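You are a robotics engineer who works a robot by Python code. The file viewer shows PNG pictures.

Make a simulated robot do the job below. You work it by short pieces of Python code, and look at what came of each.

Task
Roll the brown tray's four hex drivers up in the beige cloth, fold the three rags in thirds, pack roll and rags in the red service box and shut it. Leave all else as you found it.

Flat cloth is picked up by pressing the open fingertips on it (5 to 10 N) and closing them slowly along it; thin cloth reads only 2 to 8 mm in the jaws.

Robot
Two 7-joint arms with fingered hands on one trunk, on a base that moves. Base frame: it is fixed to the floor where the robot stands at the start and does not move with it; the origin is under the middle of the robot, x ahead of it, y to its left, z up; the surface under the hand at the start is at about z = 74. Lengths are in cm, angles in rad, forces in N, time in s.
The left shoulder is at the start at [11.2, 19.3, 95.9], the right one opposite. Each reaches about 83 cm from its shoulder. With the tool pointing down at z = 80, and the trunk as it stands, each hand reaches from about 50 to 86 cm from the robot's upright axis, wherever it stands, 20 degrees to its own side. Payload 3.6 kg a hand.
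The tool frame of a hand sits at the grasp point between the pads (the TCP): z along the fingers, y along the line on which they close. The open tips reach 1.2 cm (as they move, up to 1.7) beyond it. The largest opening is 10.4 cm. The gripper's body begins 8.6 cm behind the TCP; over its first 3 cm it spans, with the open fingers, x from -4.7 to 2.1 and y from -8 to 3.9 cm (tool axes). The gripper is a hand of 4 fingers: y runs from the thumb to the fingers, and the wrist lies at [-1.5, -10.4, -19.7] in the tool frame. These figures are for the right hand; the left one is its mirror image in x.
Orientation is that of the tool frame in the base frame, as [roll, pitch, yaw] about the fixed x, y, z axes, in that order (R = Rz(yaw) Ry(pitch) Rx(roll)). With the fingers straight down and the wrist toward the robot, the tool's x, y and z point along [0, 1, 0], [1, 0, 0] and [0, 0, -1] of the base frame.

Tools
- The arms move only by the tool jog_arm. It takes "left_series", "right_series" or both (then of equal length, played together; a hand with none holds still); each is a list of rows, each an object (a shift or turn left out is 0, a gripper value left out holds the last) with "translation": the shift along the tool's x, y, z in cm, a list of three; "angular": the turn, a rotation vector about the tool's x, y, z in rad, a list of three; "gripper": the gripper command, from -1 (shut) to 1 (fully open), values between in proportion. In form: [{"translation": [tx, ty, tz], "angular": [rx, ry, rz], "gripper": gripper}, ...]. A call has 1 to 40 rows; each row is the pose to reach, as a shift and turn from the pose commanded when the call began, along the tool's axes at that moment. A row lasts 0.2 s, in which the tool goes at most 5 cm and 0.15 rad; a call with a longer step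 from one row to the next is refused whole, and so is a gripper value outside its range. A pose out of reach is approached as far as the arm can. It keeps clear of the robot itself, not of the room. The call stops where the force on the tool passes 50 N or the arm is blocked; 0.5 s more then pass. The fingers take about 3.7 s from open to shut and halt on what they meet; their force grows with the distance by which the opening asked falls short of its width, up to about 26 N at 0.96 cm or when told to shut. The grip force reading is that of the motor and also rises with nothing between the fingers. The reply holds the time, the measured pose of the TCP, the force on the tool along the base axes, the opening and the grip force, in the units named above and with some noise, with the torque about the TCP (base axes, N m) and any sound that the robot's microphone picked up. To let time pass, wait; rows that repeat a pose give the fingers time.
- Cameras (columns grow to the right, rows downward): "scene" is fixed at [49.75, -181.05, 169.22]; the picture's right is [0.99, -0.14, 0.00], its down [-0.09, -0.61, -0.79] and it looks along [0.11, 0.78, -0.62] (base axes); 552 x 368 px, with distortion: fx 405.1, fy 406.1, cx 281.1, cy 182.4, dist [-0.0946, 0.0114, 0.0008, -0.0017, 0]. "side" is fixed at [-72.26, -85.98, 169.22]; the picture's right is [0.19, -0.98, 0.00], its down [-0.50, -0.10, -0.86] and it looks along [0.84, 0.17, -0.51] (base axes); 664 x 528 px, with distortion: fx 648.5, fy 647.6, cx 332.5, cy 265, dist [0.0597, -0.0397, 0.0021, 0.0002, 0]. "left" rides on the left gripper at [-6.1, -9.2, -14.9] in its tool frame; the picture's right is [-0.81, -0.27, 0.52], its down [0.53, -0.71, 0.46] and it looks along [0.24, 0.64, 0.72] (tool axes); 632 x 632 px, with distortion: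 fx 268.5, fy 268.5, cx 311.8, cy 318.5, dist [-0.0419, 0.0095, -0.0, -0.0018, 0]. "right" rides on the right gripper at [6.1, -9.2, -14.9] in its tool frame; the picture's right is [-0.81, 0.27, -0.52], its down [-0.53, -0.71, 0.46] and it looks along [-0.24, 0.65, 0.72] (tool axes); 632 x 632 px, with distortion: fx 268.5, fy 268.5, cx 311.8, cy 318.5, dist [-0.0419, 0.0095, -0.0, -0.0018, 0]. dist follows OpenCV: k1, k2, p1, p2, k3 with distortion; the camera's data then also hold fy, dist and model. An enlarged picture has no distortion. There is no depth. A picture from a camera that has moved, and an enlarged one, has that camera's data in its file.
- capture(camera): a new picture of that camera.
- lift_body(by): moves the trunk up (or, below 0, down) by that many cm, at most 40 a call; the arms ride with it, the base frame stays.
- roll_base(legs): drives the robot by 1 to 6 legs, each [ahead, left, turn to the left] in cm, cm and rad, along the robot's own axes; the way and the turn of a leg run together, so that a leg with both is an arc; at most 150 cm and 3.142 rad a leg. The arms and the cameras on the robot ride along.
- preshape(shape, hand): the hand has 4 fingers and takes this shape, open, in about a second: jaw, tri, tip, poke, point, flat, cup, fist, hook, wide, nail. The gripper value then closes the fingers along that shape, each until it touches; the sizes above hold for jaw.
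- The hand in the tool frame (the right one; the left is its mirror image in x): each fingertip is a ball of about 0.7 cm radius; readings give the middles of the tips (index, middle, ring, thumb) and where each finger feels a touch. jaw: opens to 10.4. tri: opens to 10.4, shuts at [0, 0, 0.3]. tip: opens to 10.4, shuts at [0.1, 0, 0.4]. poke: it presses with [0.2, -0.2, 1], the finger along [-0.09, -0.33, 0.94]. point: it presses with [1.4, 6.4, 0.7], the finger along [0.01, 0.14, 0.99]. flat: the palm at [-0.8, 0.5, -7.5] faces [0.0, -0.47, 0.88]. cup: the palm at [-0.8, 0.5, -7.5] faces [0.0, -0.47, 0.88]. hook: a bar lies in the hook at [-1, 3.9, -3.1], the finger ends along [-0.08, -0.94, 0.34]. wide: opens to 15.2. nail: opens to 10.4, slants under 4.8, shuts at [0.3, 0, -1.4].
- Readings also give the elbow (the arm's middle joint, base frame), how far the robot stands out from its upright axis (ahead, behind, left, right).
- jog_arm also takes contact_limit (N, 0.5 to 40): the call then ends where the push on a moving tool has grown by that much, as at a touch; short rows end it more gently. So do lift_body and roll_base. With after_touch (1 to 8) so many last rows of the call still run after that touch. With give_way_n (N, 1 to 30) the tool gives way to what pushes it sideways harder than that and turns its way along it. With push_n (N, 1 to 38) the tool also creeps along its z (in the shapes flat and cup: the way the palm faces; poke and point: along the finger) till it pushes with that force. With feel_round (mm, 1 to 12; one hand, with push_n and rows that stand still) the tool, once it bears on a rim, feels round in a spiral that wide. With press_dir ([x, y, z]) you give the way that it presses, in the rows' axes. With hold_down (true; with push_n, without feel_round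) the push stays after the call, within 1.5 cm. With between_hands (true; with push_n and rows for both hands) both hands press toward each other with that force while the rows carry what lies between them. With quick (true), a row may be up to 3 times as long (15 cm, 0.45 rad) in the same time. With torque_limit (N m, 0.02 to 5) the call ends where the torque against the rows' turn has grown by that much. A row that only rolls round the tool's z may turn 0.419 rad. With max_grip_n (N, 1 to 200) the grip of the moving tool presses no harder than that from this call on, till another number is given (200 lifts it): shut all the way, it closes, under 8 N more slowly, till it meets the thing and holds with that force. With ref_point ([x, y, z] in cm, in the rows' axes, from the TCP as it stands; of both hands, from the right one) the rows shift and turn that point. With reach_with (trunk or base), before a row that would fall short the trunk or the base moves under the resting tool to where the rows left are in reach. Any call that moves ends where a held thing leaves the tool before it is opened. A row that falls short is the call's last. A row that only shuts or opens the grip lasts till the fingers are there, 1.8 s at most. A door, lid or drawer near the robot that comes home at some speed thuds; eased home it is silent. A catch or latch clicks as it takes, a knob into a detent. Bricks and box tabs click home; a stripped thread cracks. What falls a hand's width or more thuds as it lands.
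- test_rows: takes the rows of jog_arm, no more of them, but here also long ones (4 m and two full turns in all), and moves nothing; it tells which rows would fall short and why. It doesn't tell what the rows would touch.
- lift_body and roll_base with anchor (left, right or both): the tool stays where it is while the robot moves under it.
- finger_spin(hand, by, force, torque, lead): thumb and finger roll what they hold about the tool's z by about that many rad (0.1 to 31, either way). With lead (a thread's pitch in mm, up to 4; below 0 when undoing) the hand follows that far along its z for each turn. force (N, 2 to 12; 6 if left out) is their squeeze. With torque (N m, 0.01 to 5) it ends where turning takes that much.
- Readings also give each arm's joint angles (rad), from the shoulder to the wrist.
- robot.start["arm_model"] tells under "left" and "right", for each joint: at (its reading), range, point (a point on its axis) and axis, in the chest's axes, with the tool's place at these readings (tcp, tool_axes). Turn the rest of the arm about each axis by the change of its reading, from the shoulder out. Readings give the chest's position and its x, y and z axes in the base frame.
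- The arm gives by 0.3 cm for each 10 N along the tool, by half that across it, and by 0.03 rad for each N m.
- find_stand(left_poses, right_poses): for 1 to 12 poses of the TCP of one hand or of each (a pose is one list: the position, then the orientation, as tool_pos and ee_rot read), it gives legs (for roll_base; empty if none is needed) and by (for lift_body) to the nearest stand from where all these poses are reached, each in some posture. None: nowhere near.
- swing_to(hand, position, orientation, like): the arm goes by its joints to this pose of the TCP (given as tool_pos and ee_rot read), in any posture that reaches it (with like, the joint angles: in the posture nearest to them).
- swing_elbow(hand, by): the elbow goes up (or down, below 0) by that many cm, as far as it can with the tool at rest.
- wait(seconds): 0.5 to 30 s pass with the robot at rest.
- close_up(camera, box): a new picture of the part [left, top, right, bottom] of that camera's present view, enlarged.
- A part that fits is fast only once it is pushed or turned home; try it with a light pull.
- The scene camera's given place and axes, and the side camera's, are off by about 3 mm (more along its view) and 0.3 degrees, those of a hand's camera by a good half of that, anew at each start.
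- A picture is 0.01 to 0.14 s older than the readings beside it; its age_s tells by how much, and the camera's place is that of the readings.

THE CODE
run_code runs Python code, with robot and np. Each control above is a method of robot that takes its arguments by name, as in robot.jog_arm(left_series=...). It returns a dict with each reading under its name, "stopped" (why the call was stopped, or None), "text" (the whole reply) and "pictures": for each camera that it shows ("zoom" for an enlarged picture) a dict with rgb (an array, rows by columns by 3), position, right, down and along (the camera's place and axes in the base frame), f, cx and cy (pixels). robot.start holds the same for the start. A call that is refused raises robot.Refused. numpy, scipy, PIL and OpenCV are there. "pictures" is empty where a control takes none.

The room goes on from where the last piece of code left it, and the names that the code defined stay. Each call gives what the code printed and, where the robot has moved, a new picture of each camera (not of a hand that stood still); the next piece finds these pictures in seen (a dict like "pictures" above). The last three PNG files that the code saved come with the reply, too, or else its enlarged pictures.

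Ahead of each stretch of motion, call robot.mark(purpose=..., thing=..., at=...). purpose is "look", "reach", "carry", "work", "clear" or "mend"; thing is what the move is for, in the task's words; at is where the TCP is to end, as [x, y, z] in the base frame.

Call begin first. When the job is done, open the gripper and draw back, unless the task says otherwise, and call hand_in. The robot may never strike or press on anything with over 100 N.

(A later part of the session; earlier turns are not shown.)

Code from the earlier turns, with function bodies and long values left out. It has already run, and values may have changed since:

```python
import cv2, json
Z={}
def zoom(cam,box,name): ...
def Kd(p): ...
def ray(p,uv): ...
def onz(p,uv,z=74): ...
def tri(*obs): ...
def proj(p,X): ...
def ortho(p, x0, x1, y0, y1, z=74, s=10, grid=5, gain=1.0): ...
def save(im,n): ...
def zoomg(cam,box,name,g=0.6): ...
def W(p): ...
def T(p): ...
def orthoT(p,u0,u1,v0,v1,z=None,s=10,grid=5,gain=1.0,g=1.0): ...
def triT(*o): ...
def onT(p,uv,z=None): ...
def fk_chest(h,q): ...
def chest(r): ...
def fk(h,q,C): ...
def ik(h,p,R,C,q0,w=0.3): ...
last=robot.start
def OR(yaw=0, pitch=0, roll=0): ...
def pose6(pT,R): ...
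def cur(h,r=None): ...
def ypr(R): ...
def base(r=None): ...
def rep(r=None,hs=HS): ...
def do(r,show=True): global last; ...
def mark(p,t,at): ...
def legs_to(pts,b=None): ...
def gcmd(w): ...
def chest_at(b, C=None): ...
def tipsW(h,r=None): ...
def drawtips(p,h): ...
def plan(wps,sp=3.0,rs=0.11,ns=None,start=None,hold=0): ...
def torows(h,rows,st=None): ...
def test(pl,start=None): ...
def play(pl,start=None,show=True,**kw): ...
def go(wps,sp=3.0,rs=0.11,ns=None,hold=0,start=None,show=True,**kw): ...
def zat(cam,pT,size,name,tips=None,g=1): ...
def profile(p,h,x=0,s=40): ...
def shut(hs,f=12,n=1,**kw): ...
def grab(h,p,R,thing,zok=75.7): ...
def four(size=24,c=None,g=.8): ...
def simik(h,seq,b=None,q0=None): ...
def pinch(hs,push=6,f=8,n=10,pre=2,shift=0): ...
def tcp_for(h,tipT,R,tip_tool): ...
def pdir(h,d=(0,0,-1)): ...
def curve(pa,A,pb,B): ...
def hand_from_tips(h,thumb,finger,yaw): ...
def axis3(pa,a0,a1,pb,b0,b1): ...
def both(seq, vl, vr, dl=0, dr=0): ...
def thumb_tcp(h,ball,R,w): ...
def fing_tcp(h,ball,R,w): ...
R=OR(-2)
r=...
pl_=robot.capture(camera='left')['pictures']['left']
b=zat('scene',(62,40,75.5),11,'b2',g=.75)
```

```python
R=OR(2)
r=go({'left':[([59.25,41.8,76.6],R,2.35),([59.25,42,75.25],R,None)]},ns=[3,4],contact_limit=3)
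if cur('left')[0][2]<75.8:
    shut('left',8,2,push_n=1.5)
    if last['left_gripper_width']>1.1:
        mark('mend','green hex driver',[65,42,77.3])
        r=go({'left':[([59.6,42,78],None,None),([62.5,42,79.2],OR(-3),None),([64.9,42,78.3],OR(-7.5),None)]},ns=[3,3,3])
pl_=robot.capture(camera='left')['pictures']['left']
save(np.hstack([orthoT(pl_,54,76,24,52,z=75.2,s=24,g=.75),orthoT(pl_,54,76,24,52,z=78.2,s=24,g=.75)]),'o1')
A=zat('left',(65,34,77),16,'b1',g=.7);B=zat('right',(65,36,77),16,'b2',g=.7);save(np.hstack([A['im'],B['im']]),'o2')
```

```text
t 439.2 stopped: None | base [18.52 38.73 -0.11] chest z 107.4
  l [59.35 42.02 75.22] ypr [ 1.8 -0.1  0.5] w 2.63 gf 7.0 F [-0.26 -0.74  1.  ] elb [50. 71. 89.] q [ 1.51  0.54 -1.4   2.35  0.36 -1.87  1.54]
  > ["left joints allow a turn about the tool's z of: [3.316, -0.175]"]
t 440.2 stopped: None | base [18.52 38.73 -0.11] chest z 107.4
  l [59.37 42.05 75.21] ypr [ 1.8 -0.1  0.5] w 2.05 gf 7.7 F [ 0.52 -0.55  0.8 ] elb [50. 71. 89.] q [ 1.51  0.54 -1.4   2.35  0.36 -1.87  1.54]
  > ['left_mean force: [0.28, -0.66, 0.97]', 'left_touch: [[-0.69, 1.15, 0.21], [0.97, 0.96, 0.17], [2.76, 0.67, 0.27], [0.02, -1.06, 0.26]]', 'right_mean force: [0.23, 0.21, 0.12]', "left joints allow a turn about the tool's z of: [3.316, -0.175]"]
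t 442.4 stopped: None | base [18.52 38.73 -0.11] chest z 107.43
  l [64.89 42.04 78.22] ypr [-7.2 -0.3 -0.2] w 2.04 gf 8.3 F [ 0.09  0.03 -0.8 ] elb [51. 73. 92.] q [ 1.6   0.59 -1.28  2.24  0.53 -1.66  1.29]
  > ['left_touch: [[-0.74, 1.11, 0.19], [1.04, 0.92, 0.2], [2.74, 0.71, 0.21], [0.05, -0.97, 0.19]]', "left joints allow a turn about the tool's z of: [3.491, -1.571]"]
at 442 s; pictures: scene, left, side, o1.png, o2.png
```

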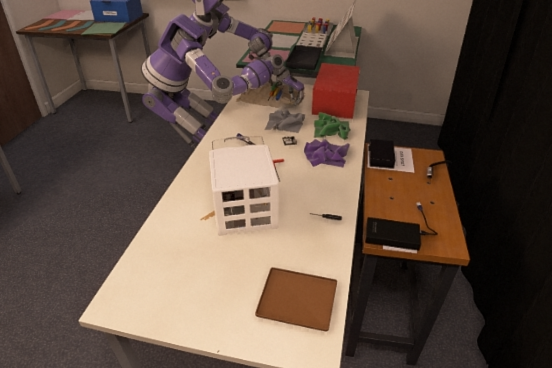

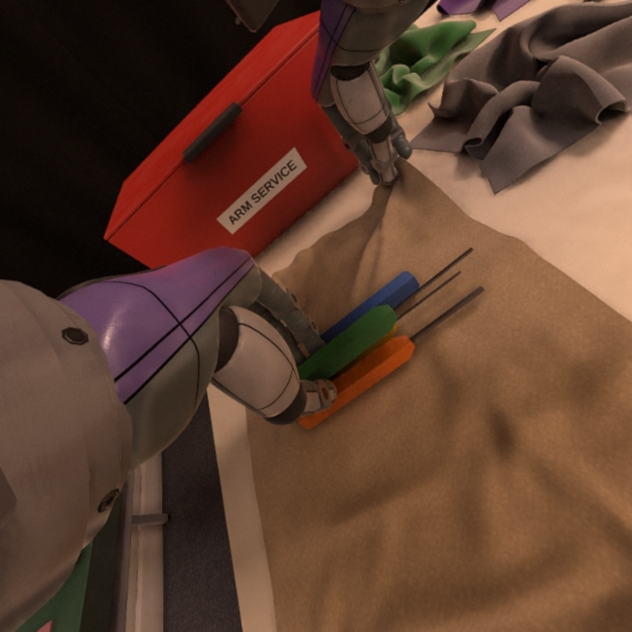

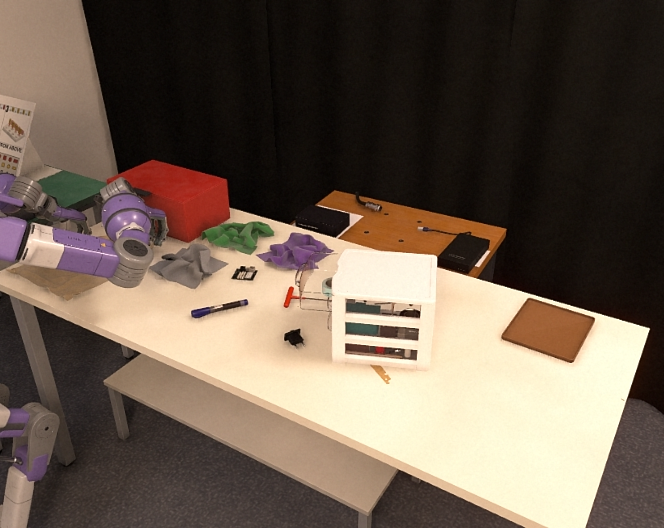

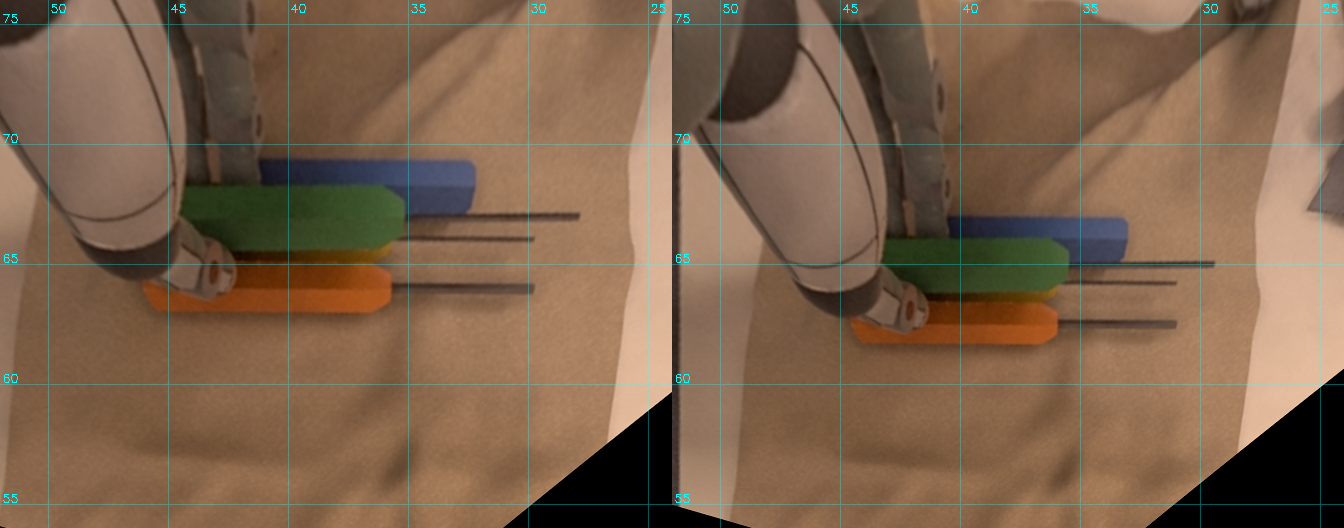

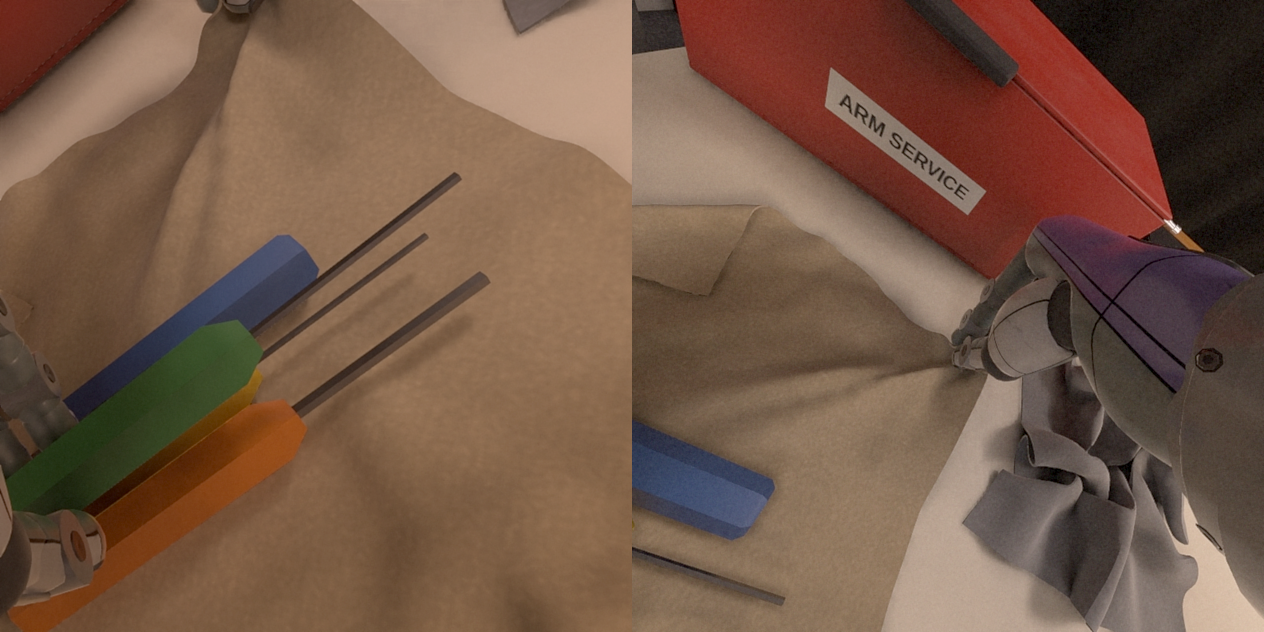

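```python
r=go({'left':[([64.95,42.1,77.28],None,None)]},ns=[4],contact_limit=1.2)
p,R=cur('left');p=p+([0,0,.2] if r['stopped'] else 0)
mark('mend','beige cloth',[74,45,79.5])
r=go({'left':[(p,None,2.5),(p+[0,0,.3],None,2.8),(p+[.3,.2,2.8],None,3.0),([70,45,81],OR(-45),3.4),([75.5,46,79],OR(-85,-8),4.0)]},ns=[3,1,3,7,7])
four(26,(72,42,75))
pl_=robot.capture(camera='left')['pictures']['left']
save(orthoT(pl_,58,88,24,56,z=74.5,s=24,g=.7),'o1')
```

```text
t 443.6 stopped: None | base [18.52 38.73 -0.11] chest z 107.43
  l [64.9  42.14 77.3 ] ypr [-7.2 -0.2 -0.2] w 2.04 gf 8.1 F [ 0.06 -0.73 -0.4 ] elb [51. 73. 92.] q [ 1.58  0.6  -1.29  2.23  0.51 -1.64  1.29]
  > ['left_touch: [[-0.77, 1.05, 0.28], [1.04, 0.87, 0.19], [2.7, 0.77, 0.22], [0.03, -0.99, 0.19]]', "left joints allow a turn about the tool's z of: [3.491, -1.571]"]
t 448.6 stopped: None | base [18.52 38.73 -0.11] chest z 107.41
  l [75.51 45.79 79.02] ypr [-85.4  -7.7  -0.2] w 4.08 gf 0.0 F [ 0.42 -0.27 -0.3 ] elb [54. 72. 98.] q [ 1.83  0.55 -1.22  1.4   1.59 -1.29 -0.74]
  > ["left joints allow a turn about the tool's z of: [1.222, -2.269]"]
at 449 s; pictures: scene, left, side, o2.png, o1.png
```

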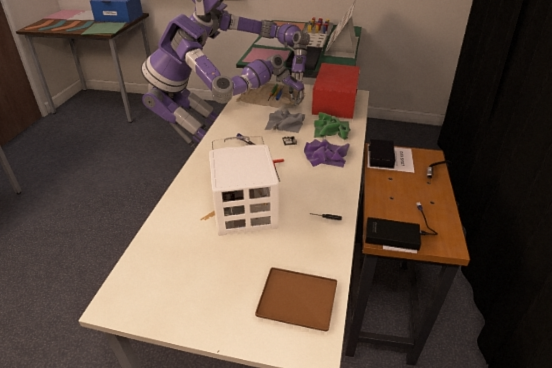

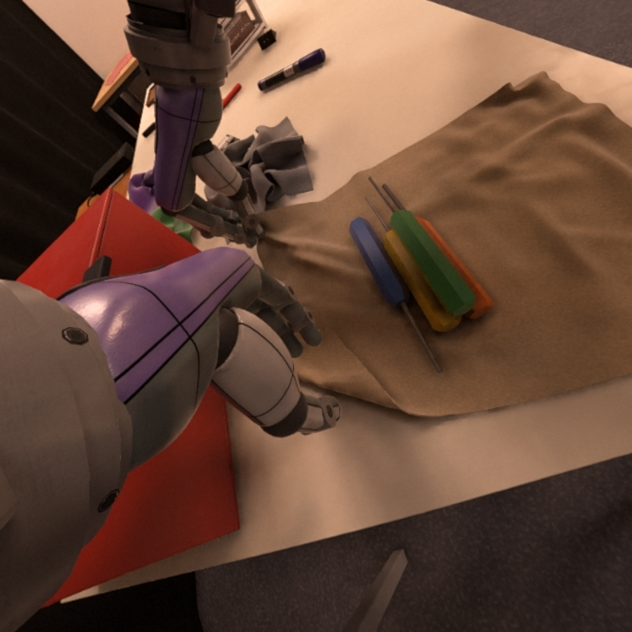

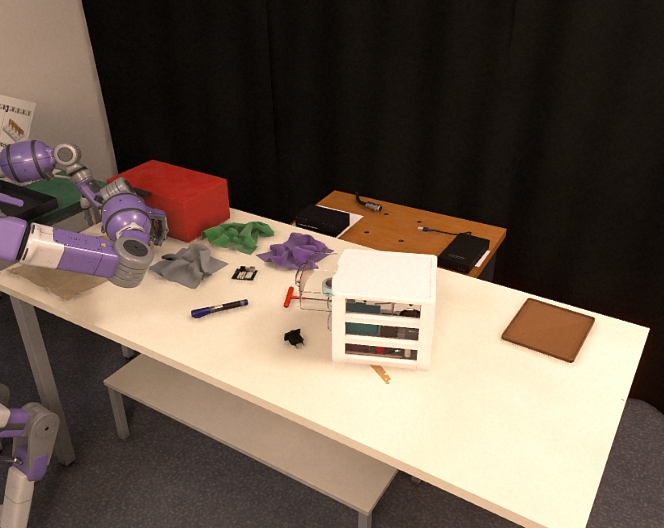

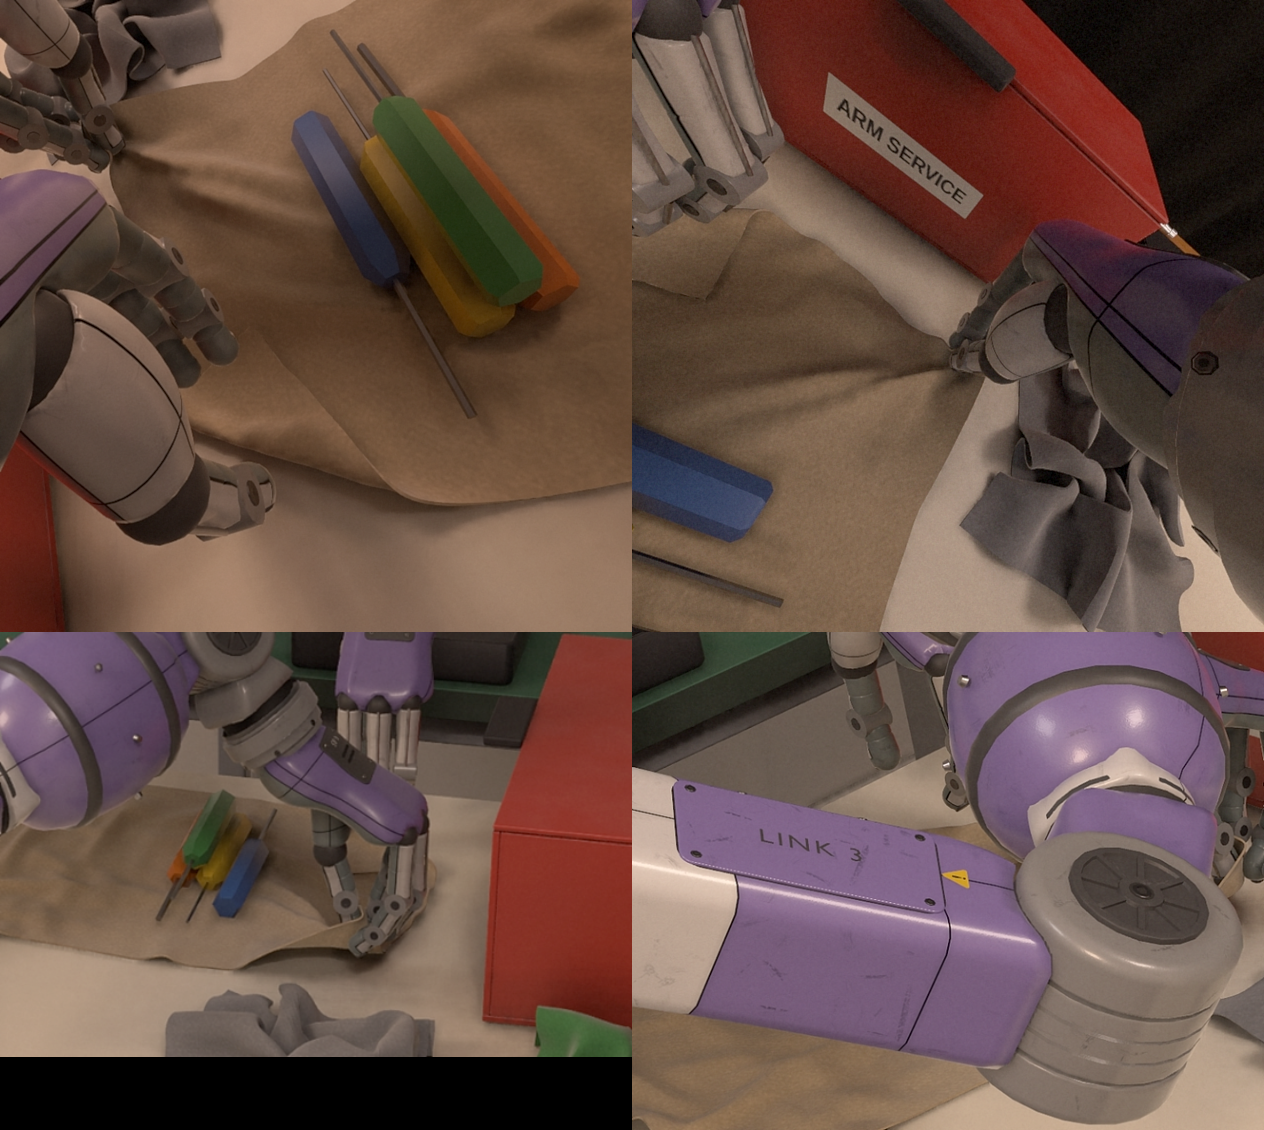

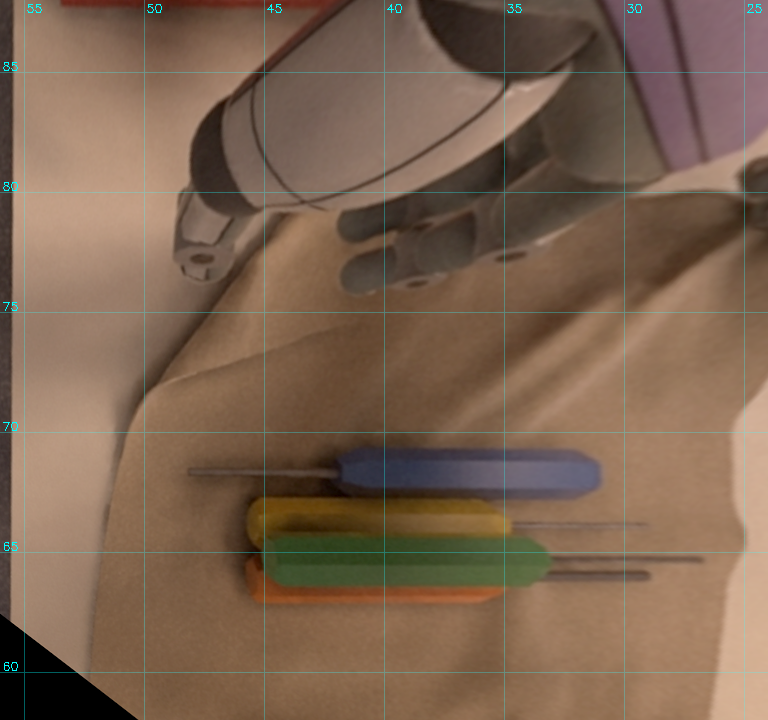

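```python
R=OR(-88,18)
p1=thumb_tcp('left',[76.0,41.4,76.3],R,4.0);p2=thumb_tcp('left',[76.0,41.4,74.8],R,4.0)
simik('left',[(p1,R),(p2+[4.3,7.2,0],R)])
mark('mend','beige cloth',p2+[4.3,7.2,0])
r=go({'left':[(p1+[0,1.5,1],OR(-87,8),4.0),(p1,R,4.0)]},ns=[4,3])
if not r['stopped']:
    r=go({'left':[(p2,R,4.0)]},ns=[4],contact_limit=1.5)
    print(T(tipsW('left')).round(2))
    p=cur('left')[0]
    r=go({'left':[(p+[2.2,4,0],None,None),(p+[4.2,7.2,0],None,None)]},ns=[6,5],push_n=2,press_dir=pdir('left'))
four(26,(74,42,75))
pl_=robot.capture(camera='left')['pictures']['left']
save(orthoT(pl_,58,88,24,56,z=74.5,s=24,g=.7),'o1')
```

```text
l [76.09 38.91 77.46] [-88.  18.   0.] q [ 1.6   0.48 -1.01  1.29  1.82 -1.1  -1.07] err 0.0 0.00 elb [52. 70. 92.] wr [77. 55. 93.]
  l [80.39 46.11 75.96] [-88.  18.   0.] q [ 1.65  0.46 -0.95  0.94  1.91 -1.27 -1.35] err 0.0 0.00 elb [53. 69. 93.] wr [81. 62. 91.]
t 450.6 stopped: None | base [18.52 38.73 -0.11] chest z 107.44
  l [76.16 38.99 77.43] ypr [-87.7  17.9   0.3] w 4.09 gf 0.0 F [0.32 0.01 0.3 ] elb [52. 70. 92.] q [ 1.61  0.49 -1.03  1.29  1.83 -1.08 -1.07]
  > ["left joints allow a turn about the tool's z of: [1.047, -4.014]"]
t 452.3 stopped: stopped in row 4 (left hand): the force on the tool changed by as much as was asked; the commanded pose now lies on the row's line, as far along as the tool got | base [18.52 38.73 -0.11] chest z 107.44
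  l [76.06 38.89 76.13] ypr [-88.2  17.9  -0.2] w 3.97 gf 0.1 F [-0.03  0.09  2.2 ] elb [52. 70. 92.] q [ 1.59  0.48 -1.03  1.26  1.84 -1.08 -1.1 ]
  > ["left joints allow a turn about the tool's z of: [1.047, -2.443]", "stopped in row 4 (left hand): the force on the tool changed by as much as was asked; the commanded pose now lies on the row's line, as far along as the tool got"]
[[75.55 36.14 76.61]
 [77.17 36.23 76.67]
 [78.86 36.33 76.96]
 [75.93 41.36 75.01]]
t 455.0 stopped: None | base [18.52 38.73 -0.11] chest z 107.44
  l [80.21 46.07 76.14] ypr [-88.2  18.   -0.2] w 4.16 gf 0.1 F [ 0.02 -0.63  1.9 ] elb [53. 69. 93.] q [ 1.65  0.46 -0.95  0.95  1.91 -1.27 -1.35]
  > ["left joints allow a turn about the tool's z of: [0.349, -3.665]"]
at 455 s; pictures: scene, left, side, o2.png, o1.png
```

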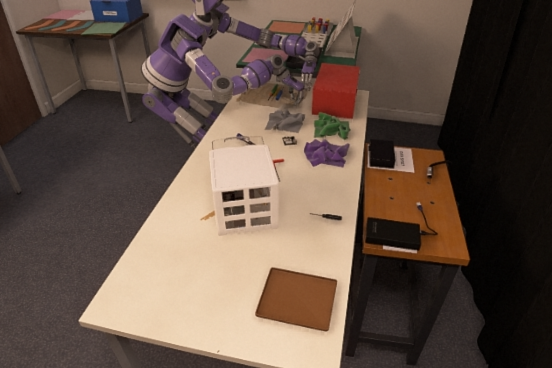

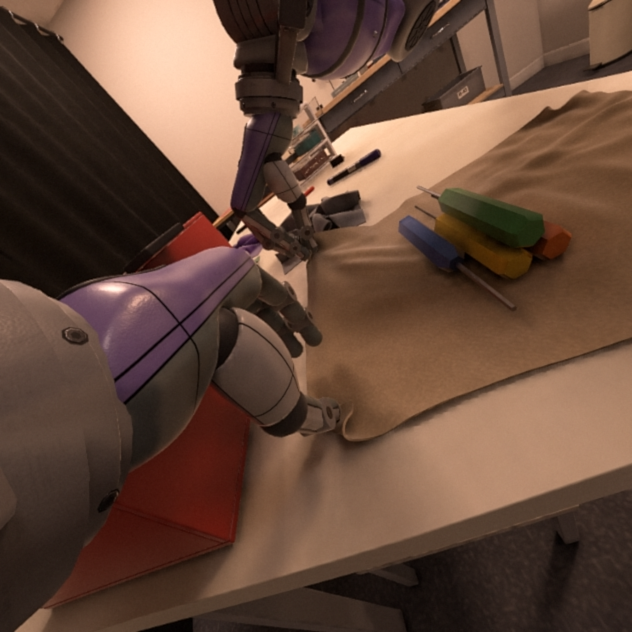

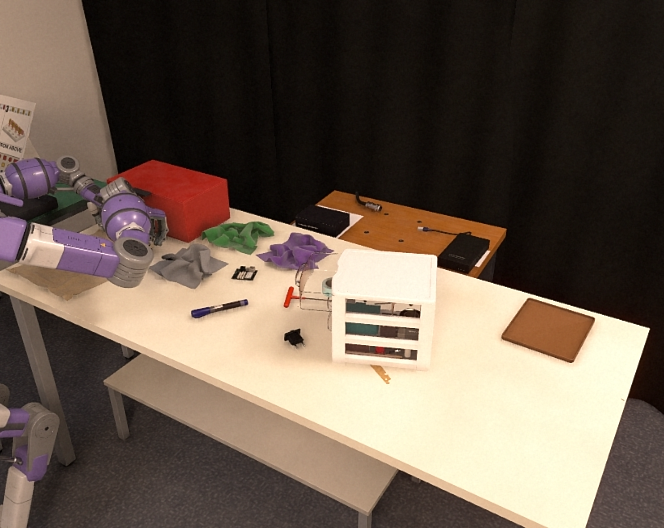

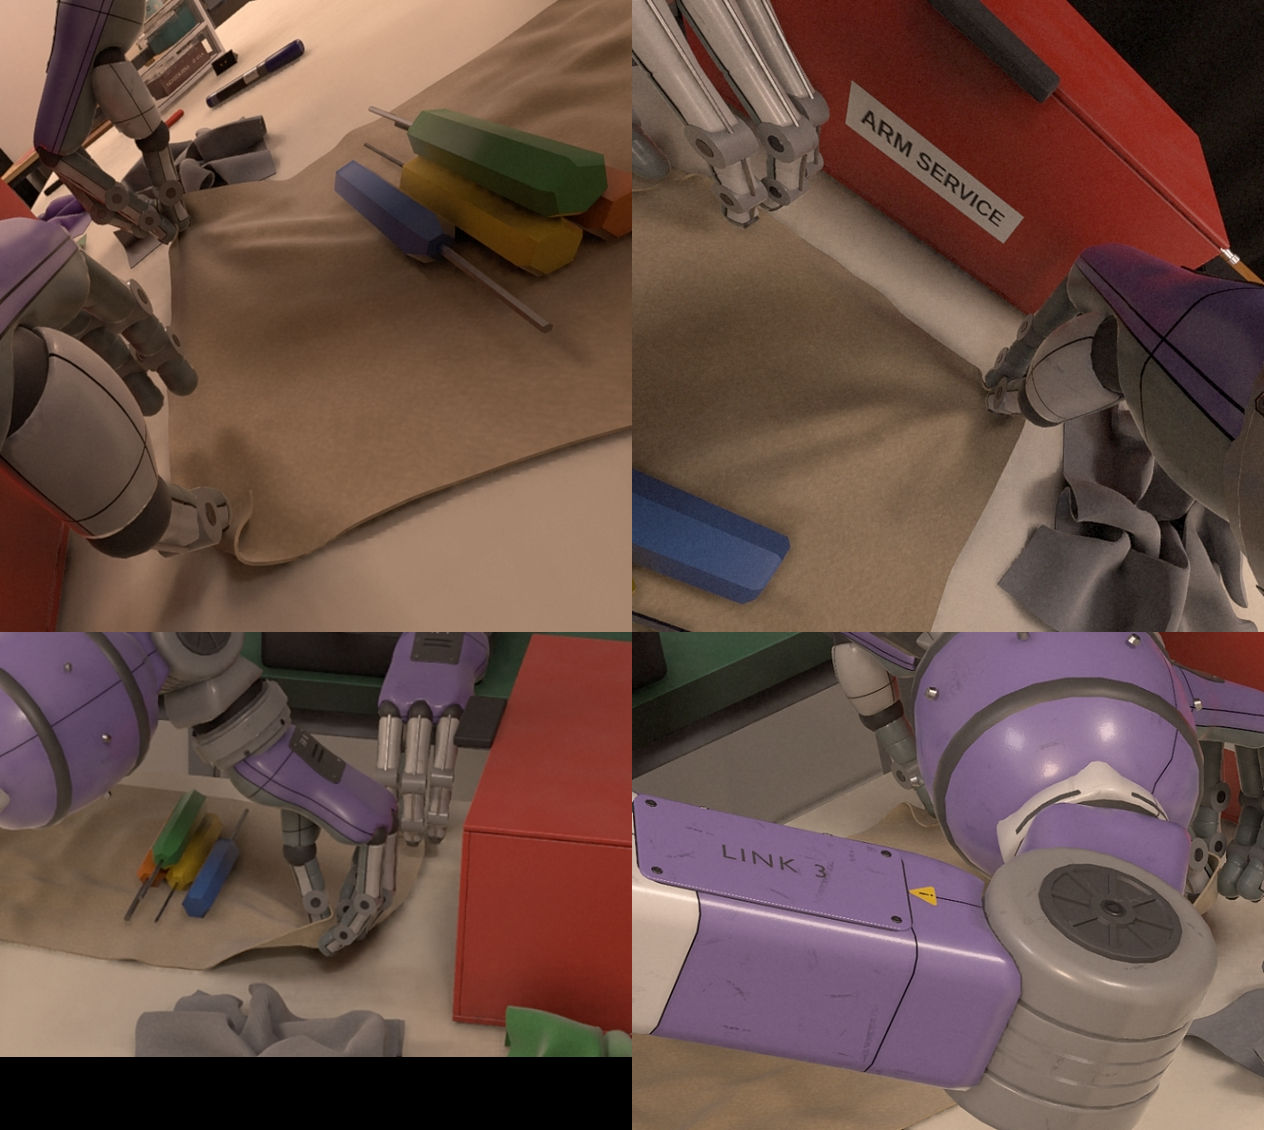

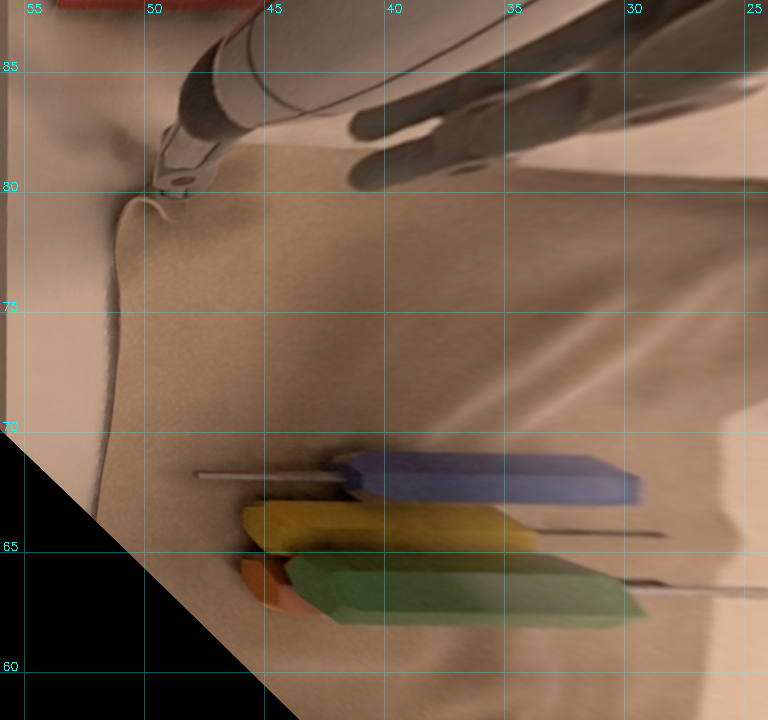

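```python
mark('reach','beige cloth',[79.9,47.1,75.3])
p=cur('left')[0]
r=go({'left':[(p+[.5,.9,1.3],OR(-89,12),4.2),([80.2,47.4,77.3],OR(-90,3),4.6),([79.9,47.2,76.3],OR(-90),4.65)]},ns=[2,3,2])
pl_=robot.capture(camera='left')['pictures']['left']
save(orthoT(pl_,70,88,38,56,z=74.3,s=36,g=.7),'o1')
print(T(tipsW('left')).round(2))
```

```text
t 456.8 stopped: None | base [18.52 38.73 -0.11] chest z 107.44
  l [79.98 47.31 76.25] ypr [-89.9   0.1   0.2] w 4.68 gf 0.2 F [ 0.02 -0.63 -0.2 ] elb [55. 69. 96.] q [ 1.77  0.45 -1.1   1.03  1.69 -1.32 -1.14]
  > ["left joints allow a turn about the tool's z of: [0.524, -3.491]"]
[[79.3  44.24 75.87]
 [81.04 44.41 75.86]
 [82.7  44.27 76.25]
 [79.94 50.42 75.92]]
at 457 s; pictures: scene, left, side, o1.png
```

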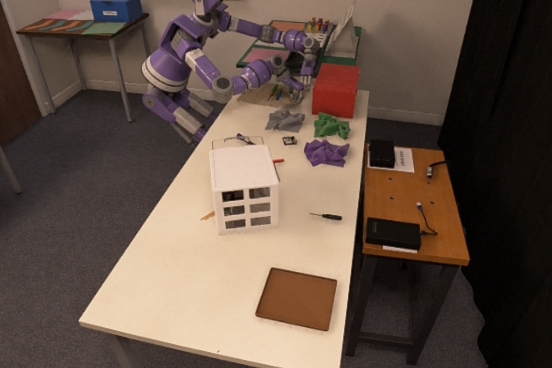

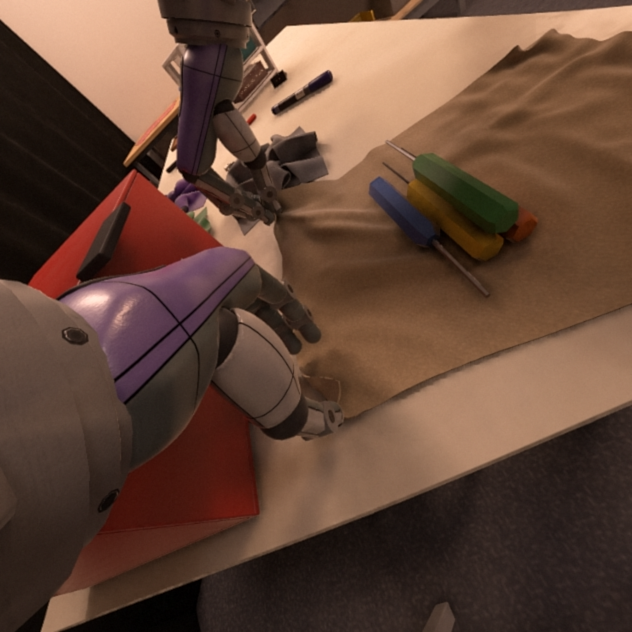

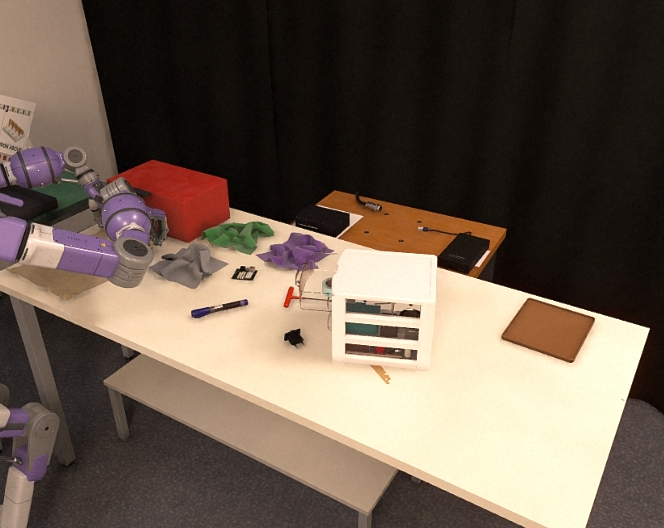

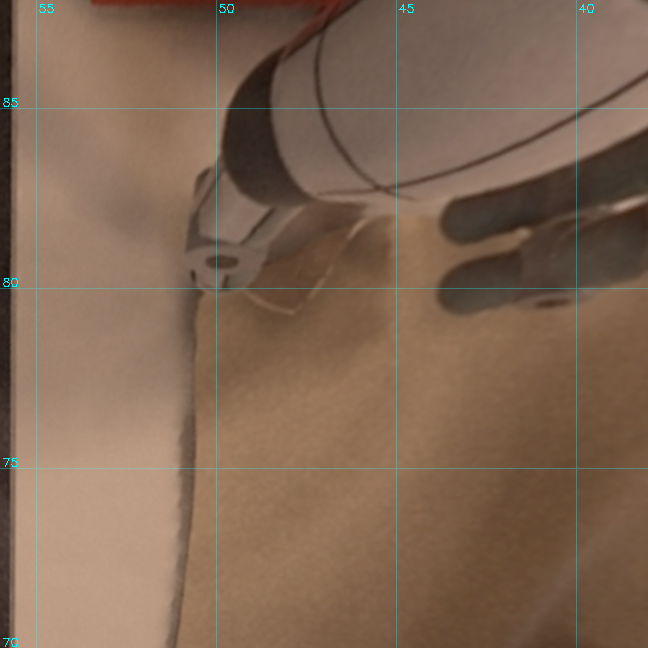

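```python
r=go({'left':[([79.9,47.9,75.45],None,4.6),([79.9,49.5,75.4],None,0)]},ns=[3,10],hold=2,max_grip_n=12,contact_limit=6)
r=go({'left':[([79.3,49.5,77.4],OR(-90,0,3),0)]},ns=[3])
four(30,(74,38,75))
```

```text
t 460.3 stopped: None | base [18.52 38.73 -0.11] chest z 107.44
  l [79.86 49.41 75.42] ypr [-89.9   0.2   0.2] w 0.0 gf 0.1 F [ 0.21 -0.56  0.6 ] elb [54. 70. 96.] q [ 1.75  0.48 -1.08  1.03  1.7  -1.33 -1.19]
  > ['left_mean force: [-0.04, -0.55, -0.02]', 'right_mean force: [0.33, 0.36, 0.11]', "left joints allow a turn about the tool's z of: [0.524, -3.491]"]
t 461.4 stopped: None | base [18.51 38.73 -0.11] chest z 107.49
  l [79.27 49.52 77.42] ypr [-89.9  -0.5   2.9] w 0.0 gf 12.2 F [ 0.11 -0.6  -0.4 ] elb [53. 72. 96.] q [ 1.76  0.55 -1.1   1.17  1.69 -1.29 -1.12]
  > ["left joints allow a turn about the tool's z of: [0.698, -3.84]"]
at 461 s; pictures: scene, left, side, o2.png
```

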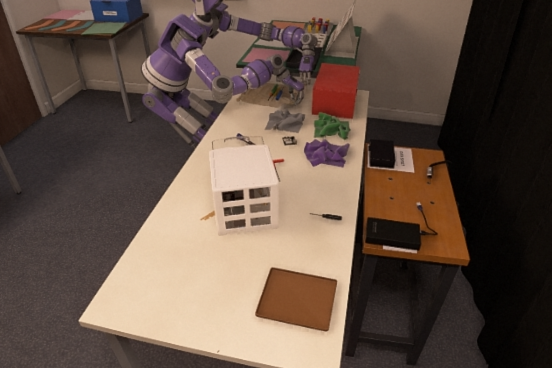

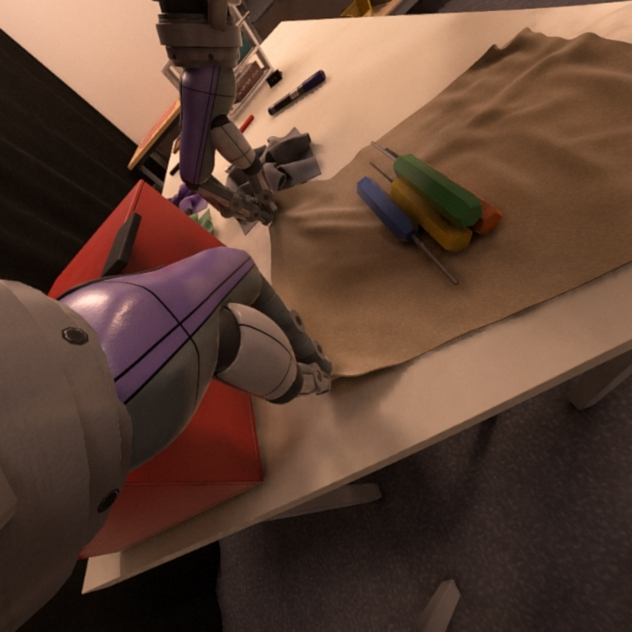

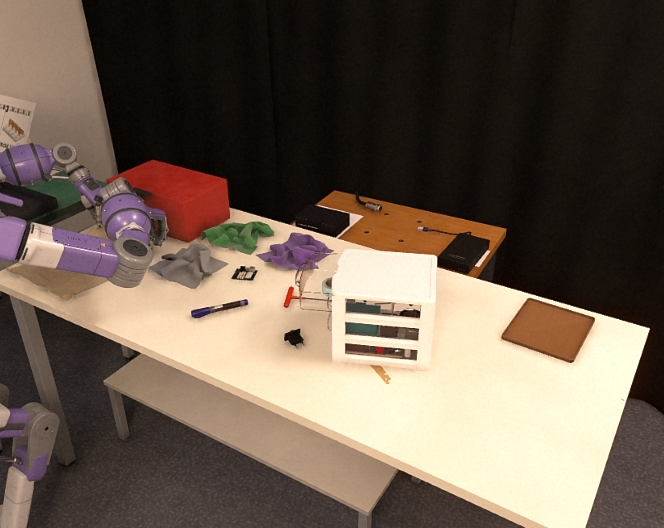

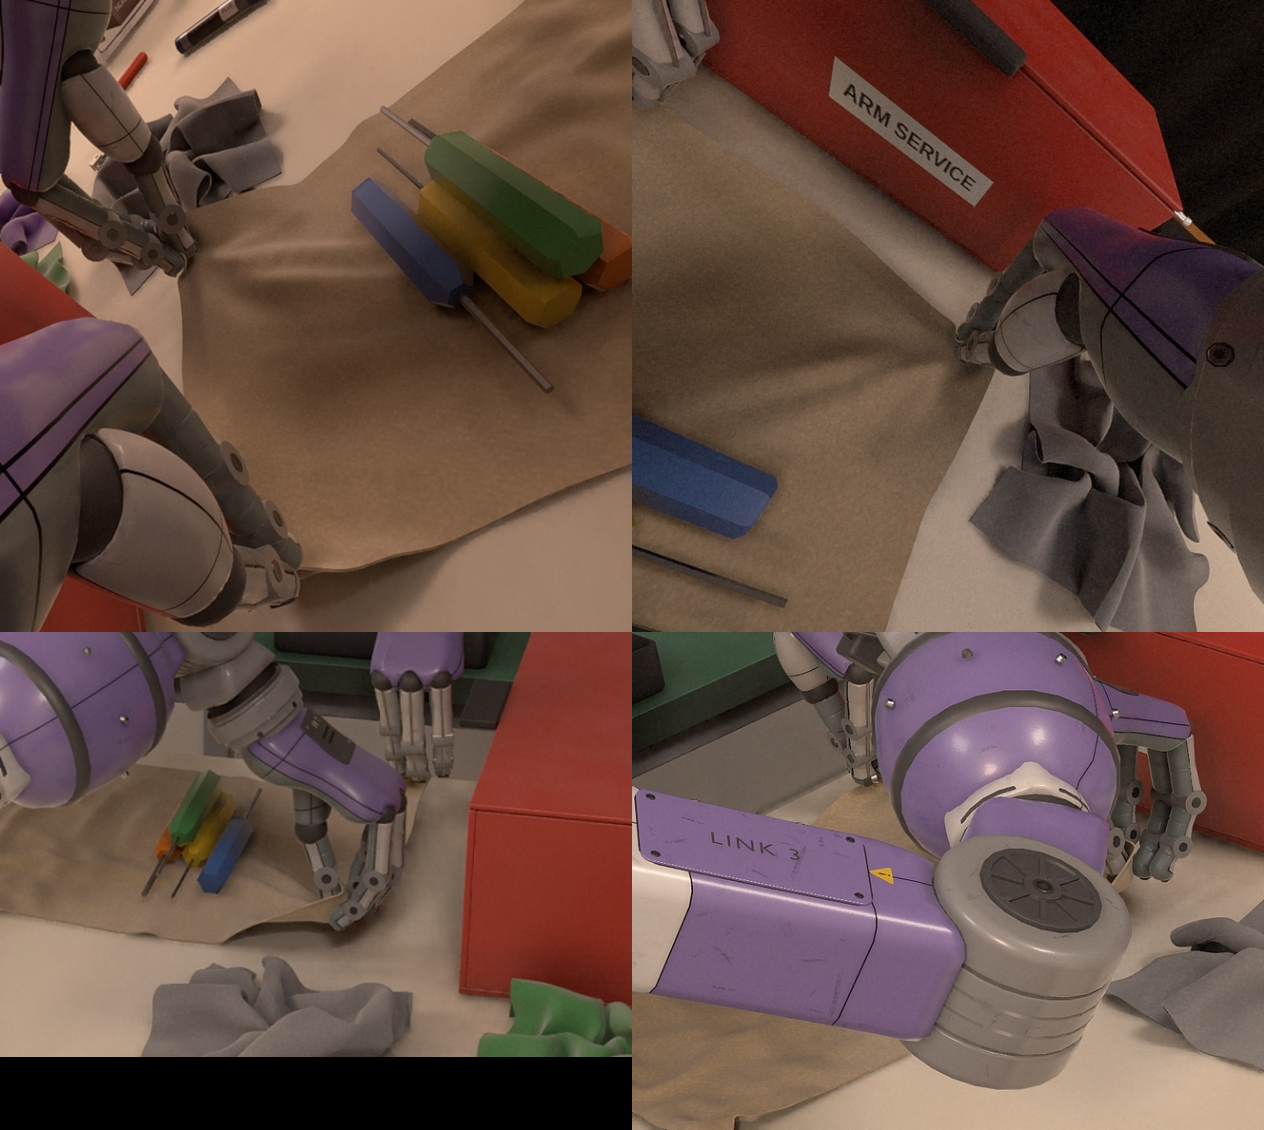

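```python
seq=[(76.3,81.3,.2),(71.5,84.2,.4),(66.5,84.3,.6),(63.1,82.2,.8),(61.9,79.2,1)]
L=[([u+.1*(1-f),49.45,z],OR(-90,0,3+22*f),0) for u,z,f in seq]
Rr=[([u-.3*(1-f)+.2*f,27.2,z-.1],OR(2+10*f,8*f),0) for u,z,f in seq]
simik('left',[(L[-1][0],L[-1][1])]);simik('right',[(Rr[-1][0],Rr[-1][1])])
mark('work','beige cloth',L[-1][0])
r=go({'left':L,'right':Rr},sp=1.3)
four(26,(65,38,76))
```

```text
l [61.9  49.45 79.2 ] [-90.  -0.  25.] q [ 1.38  1.1  -1.01  2.33  1.16 -0.91 -0.59] err 0.0 0.00 elb [40. 85. 96.] wr [55. 60. 98.]
  r [62.1 27.2 79.1] [12.  8. -0.] q [ 1.31  0.93 -1.05  2.5   0.39 -1.47  1.11] err 0.0 0.00 elb [42. -4. 92.] wr [50. 23. 97.]
t 465.8 stopped: None | base [18.52 38.73 -0.11] chest z 107.45
  l [61.89 49.52 79.19] ypr [-90.2   0.1  25.1] w 0.0 gf 12.5 F [ 0.38 -1.03  0.3 ] elb [40. 85. 97.] q [ 1.47  1.13 -1.11  2.33  1.17 -0.87 -0.57]
  r [62.05 27.16 79.08] ypr [12.   7.8  0.2] w 0.0 gf 12.1 F [0.45 0.81 0.4 ] elb [41. -4. 91.] q [ 1.29  0.93 -1.03  2.5   0.39 -1.47  1.1 ]
  > ["left joints allow a turn about the tool's z of: [4.014, -0.698]", "right joints allow a turn about the tool's z of: [0.524, -4.363]"]
at 466 s; pictures: scene, right, left, side, o2.png
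```

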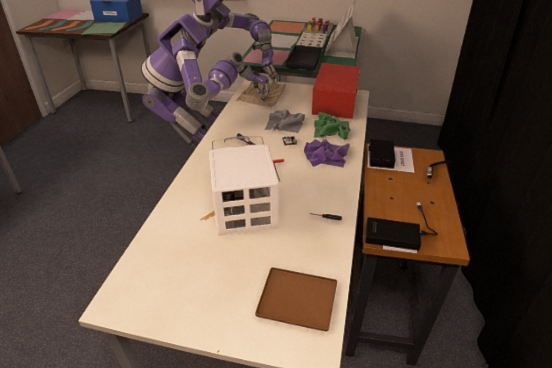

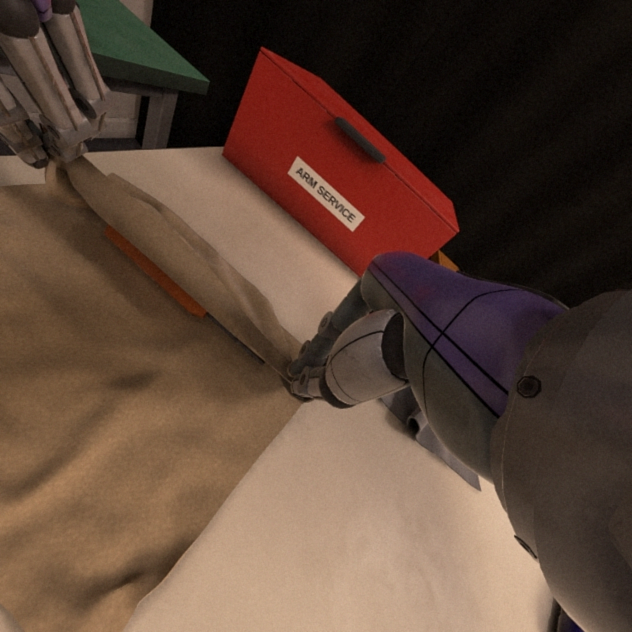

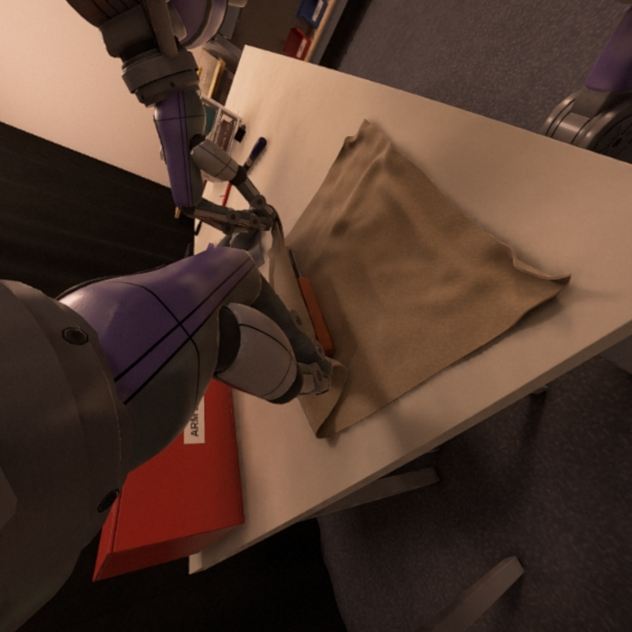

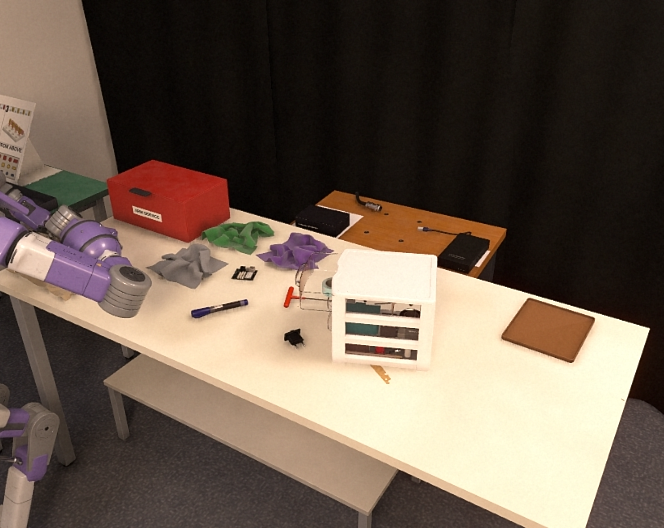

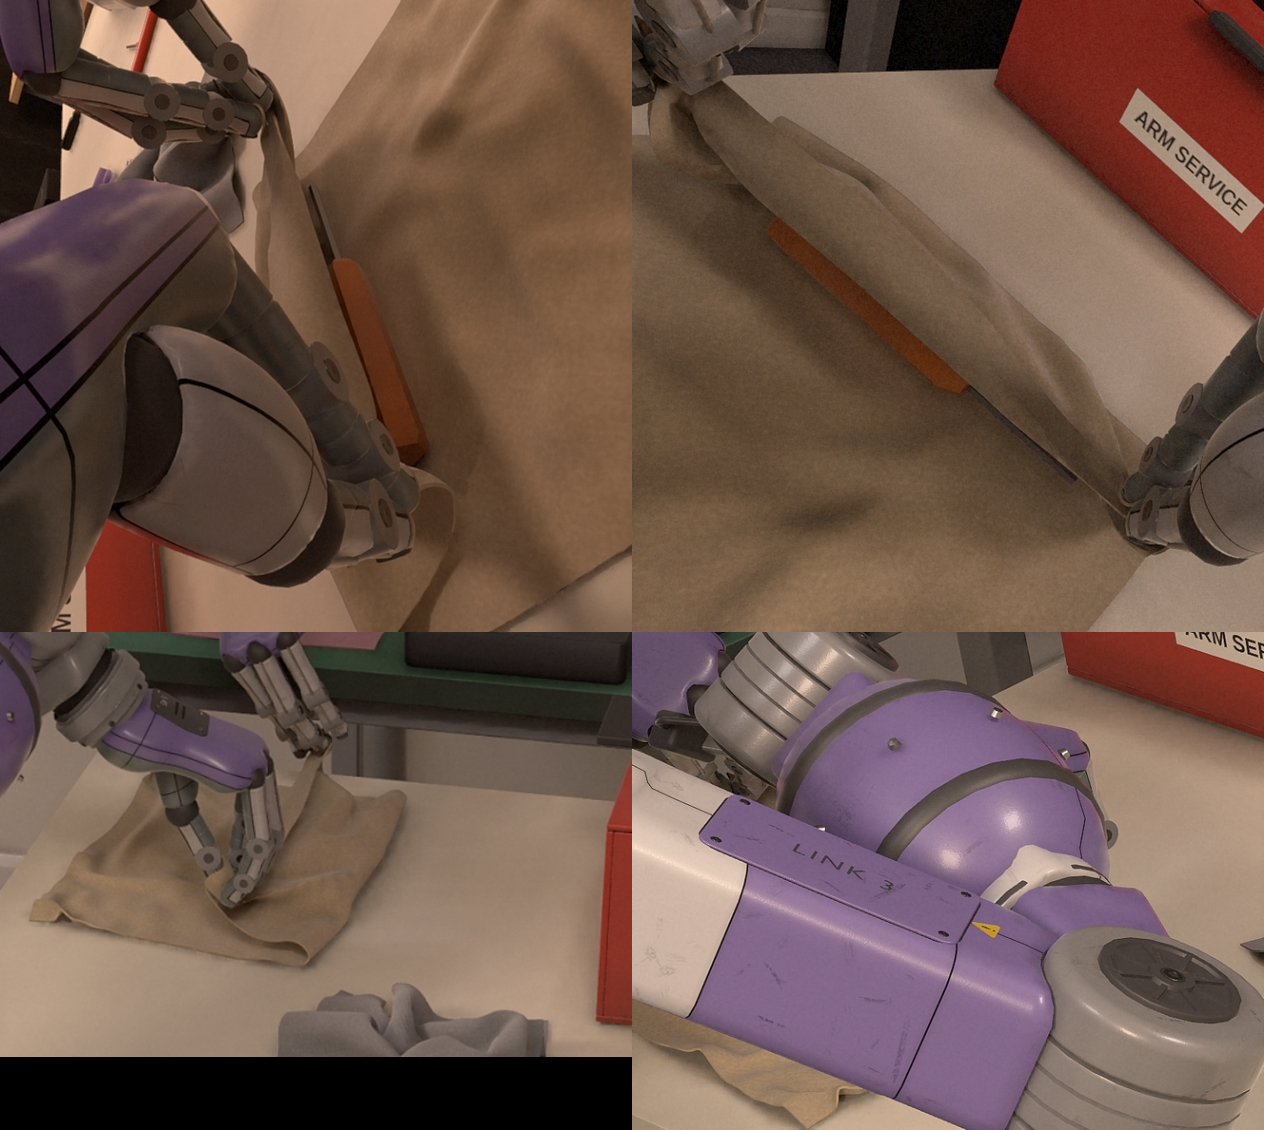

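```python
b=zat('scene',(64,37,77),10,'b2',g=.7); save(cv2.resize(b['im'],None,fx=2,fy=2,interpolation=cv2.INTER_CUBIC),'o1')
a=zat('right',(63,39,77.5),20,'b1',g=.6);save(a['im'],'o2')
A=Z['a1'];B=Z['a2']
print('orange sh',triT((A,(338,259)),(B,(970-632,387))),'tip',triT((A,(310,185)),(B,(1075-632,480))))
```

```text
orange sh (array([63.37, 35.55, 75.22]), array([0.02, 0.02])) tip (array([63.26, 29.7 , 75.15]), array([0.05, 0.05]))
at 466 s; pictures: o1.png, o2.png
```

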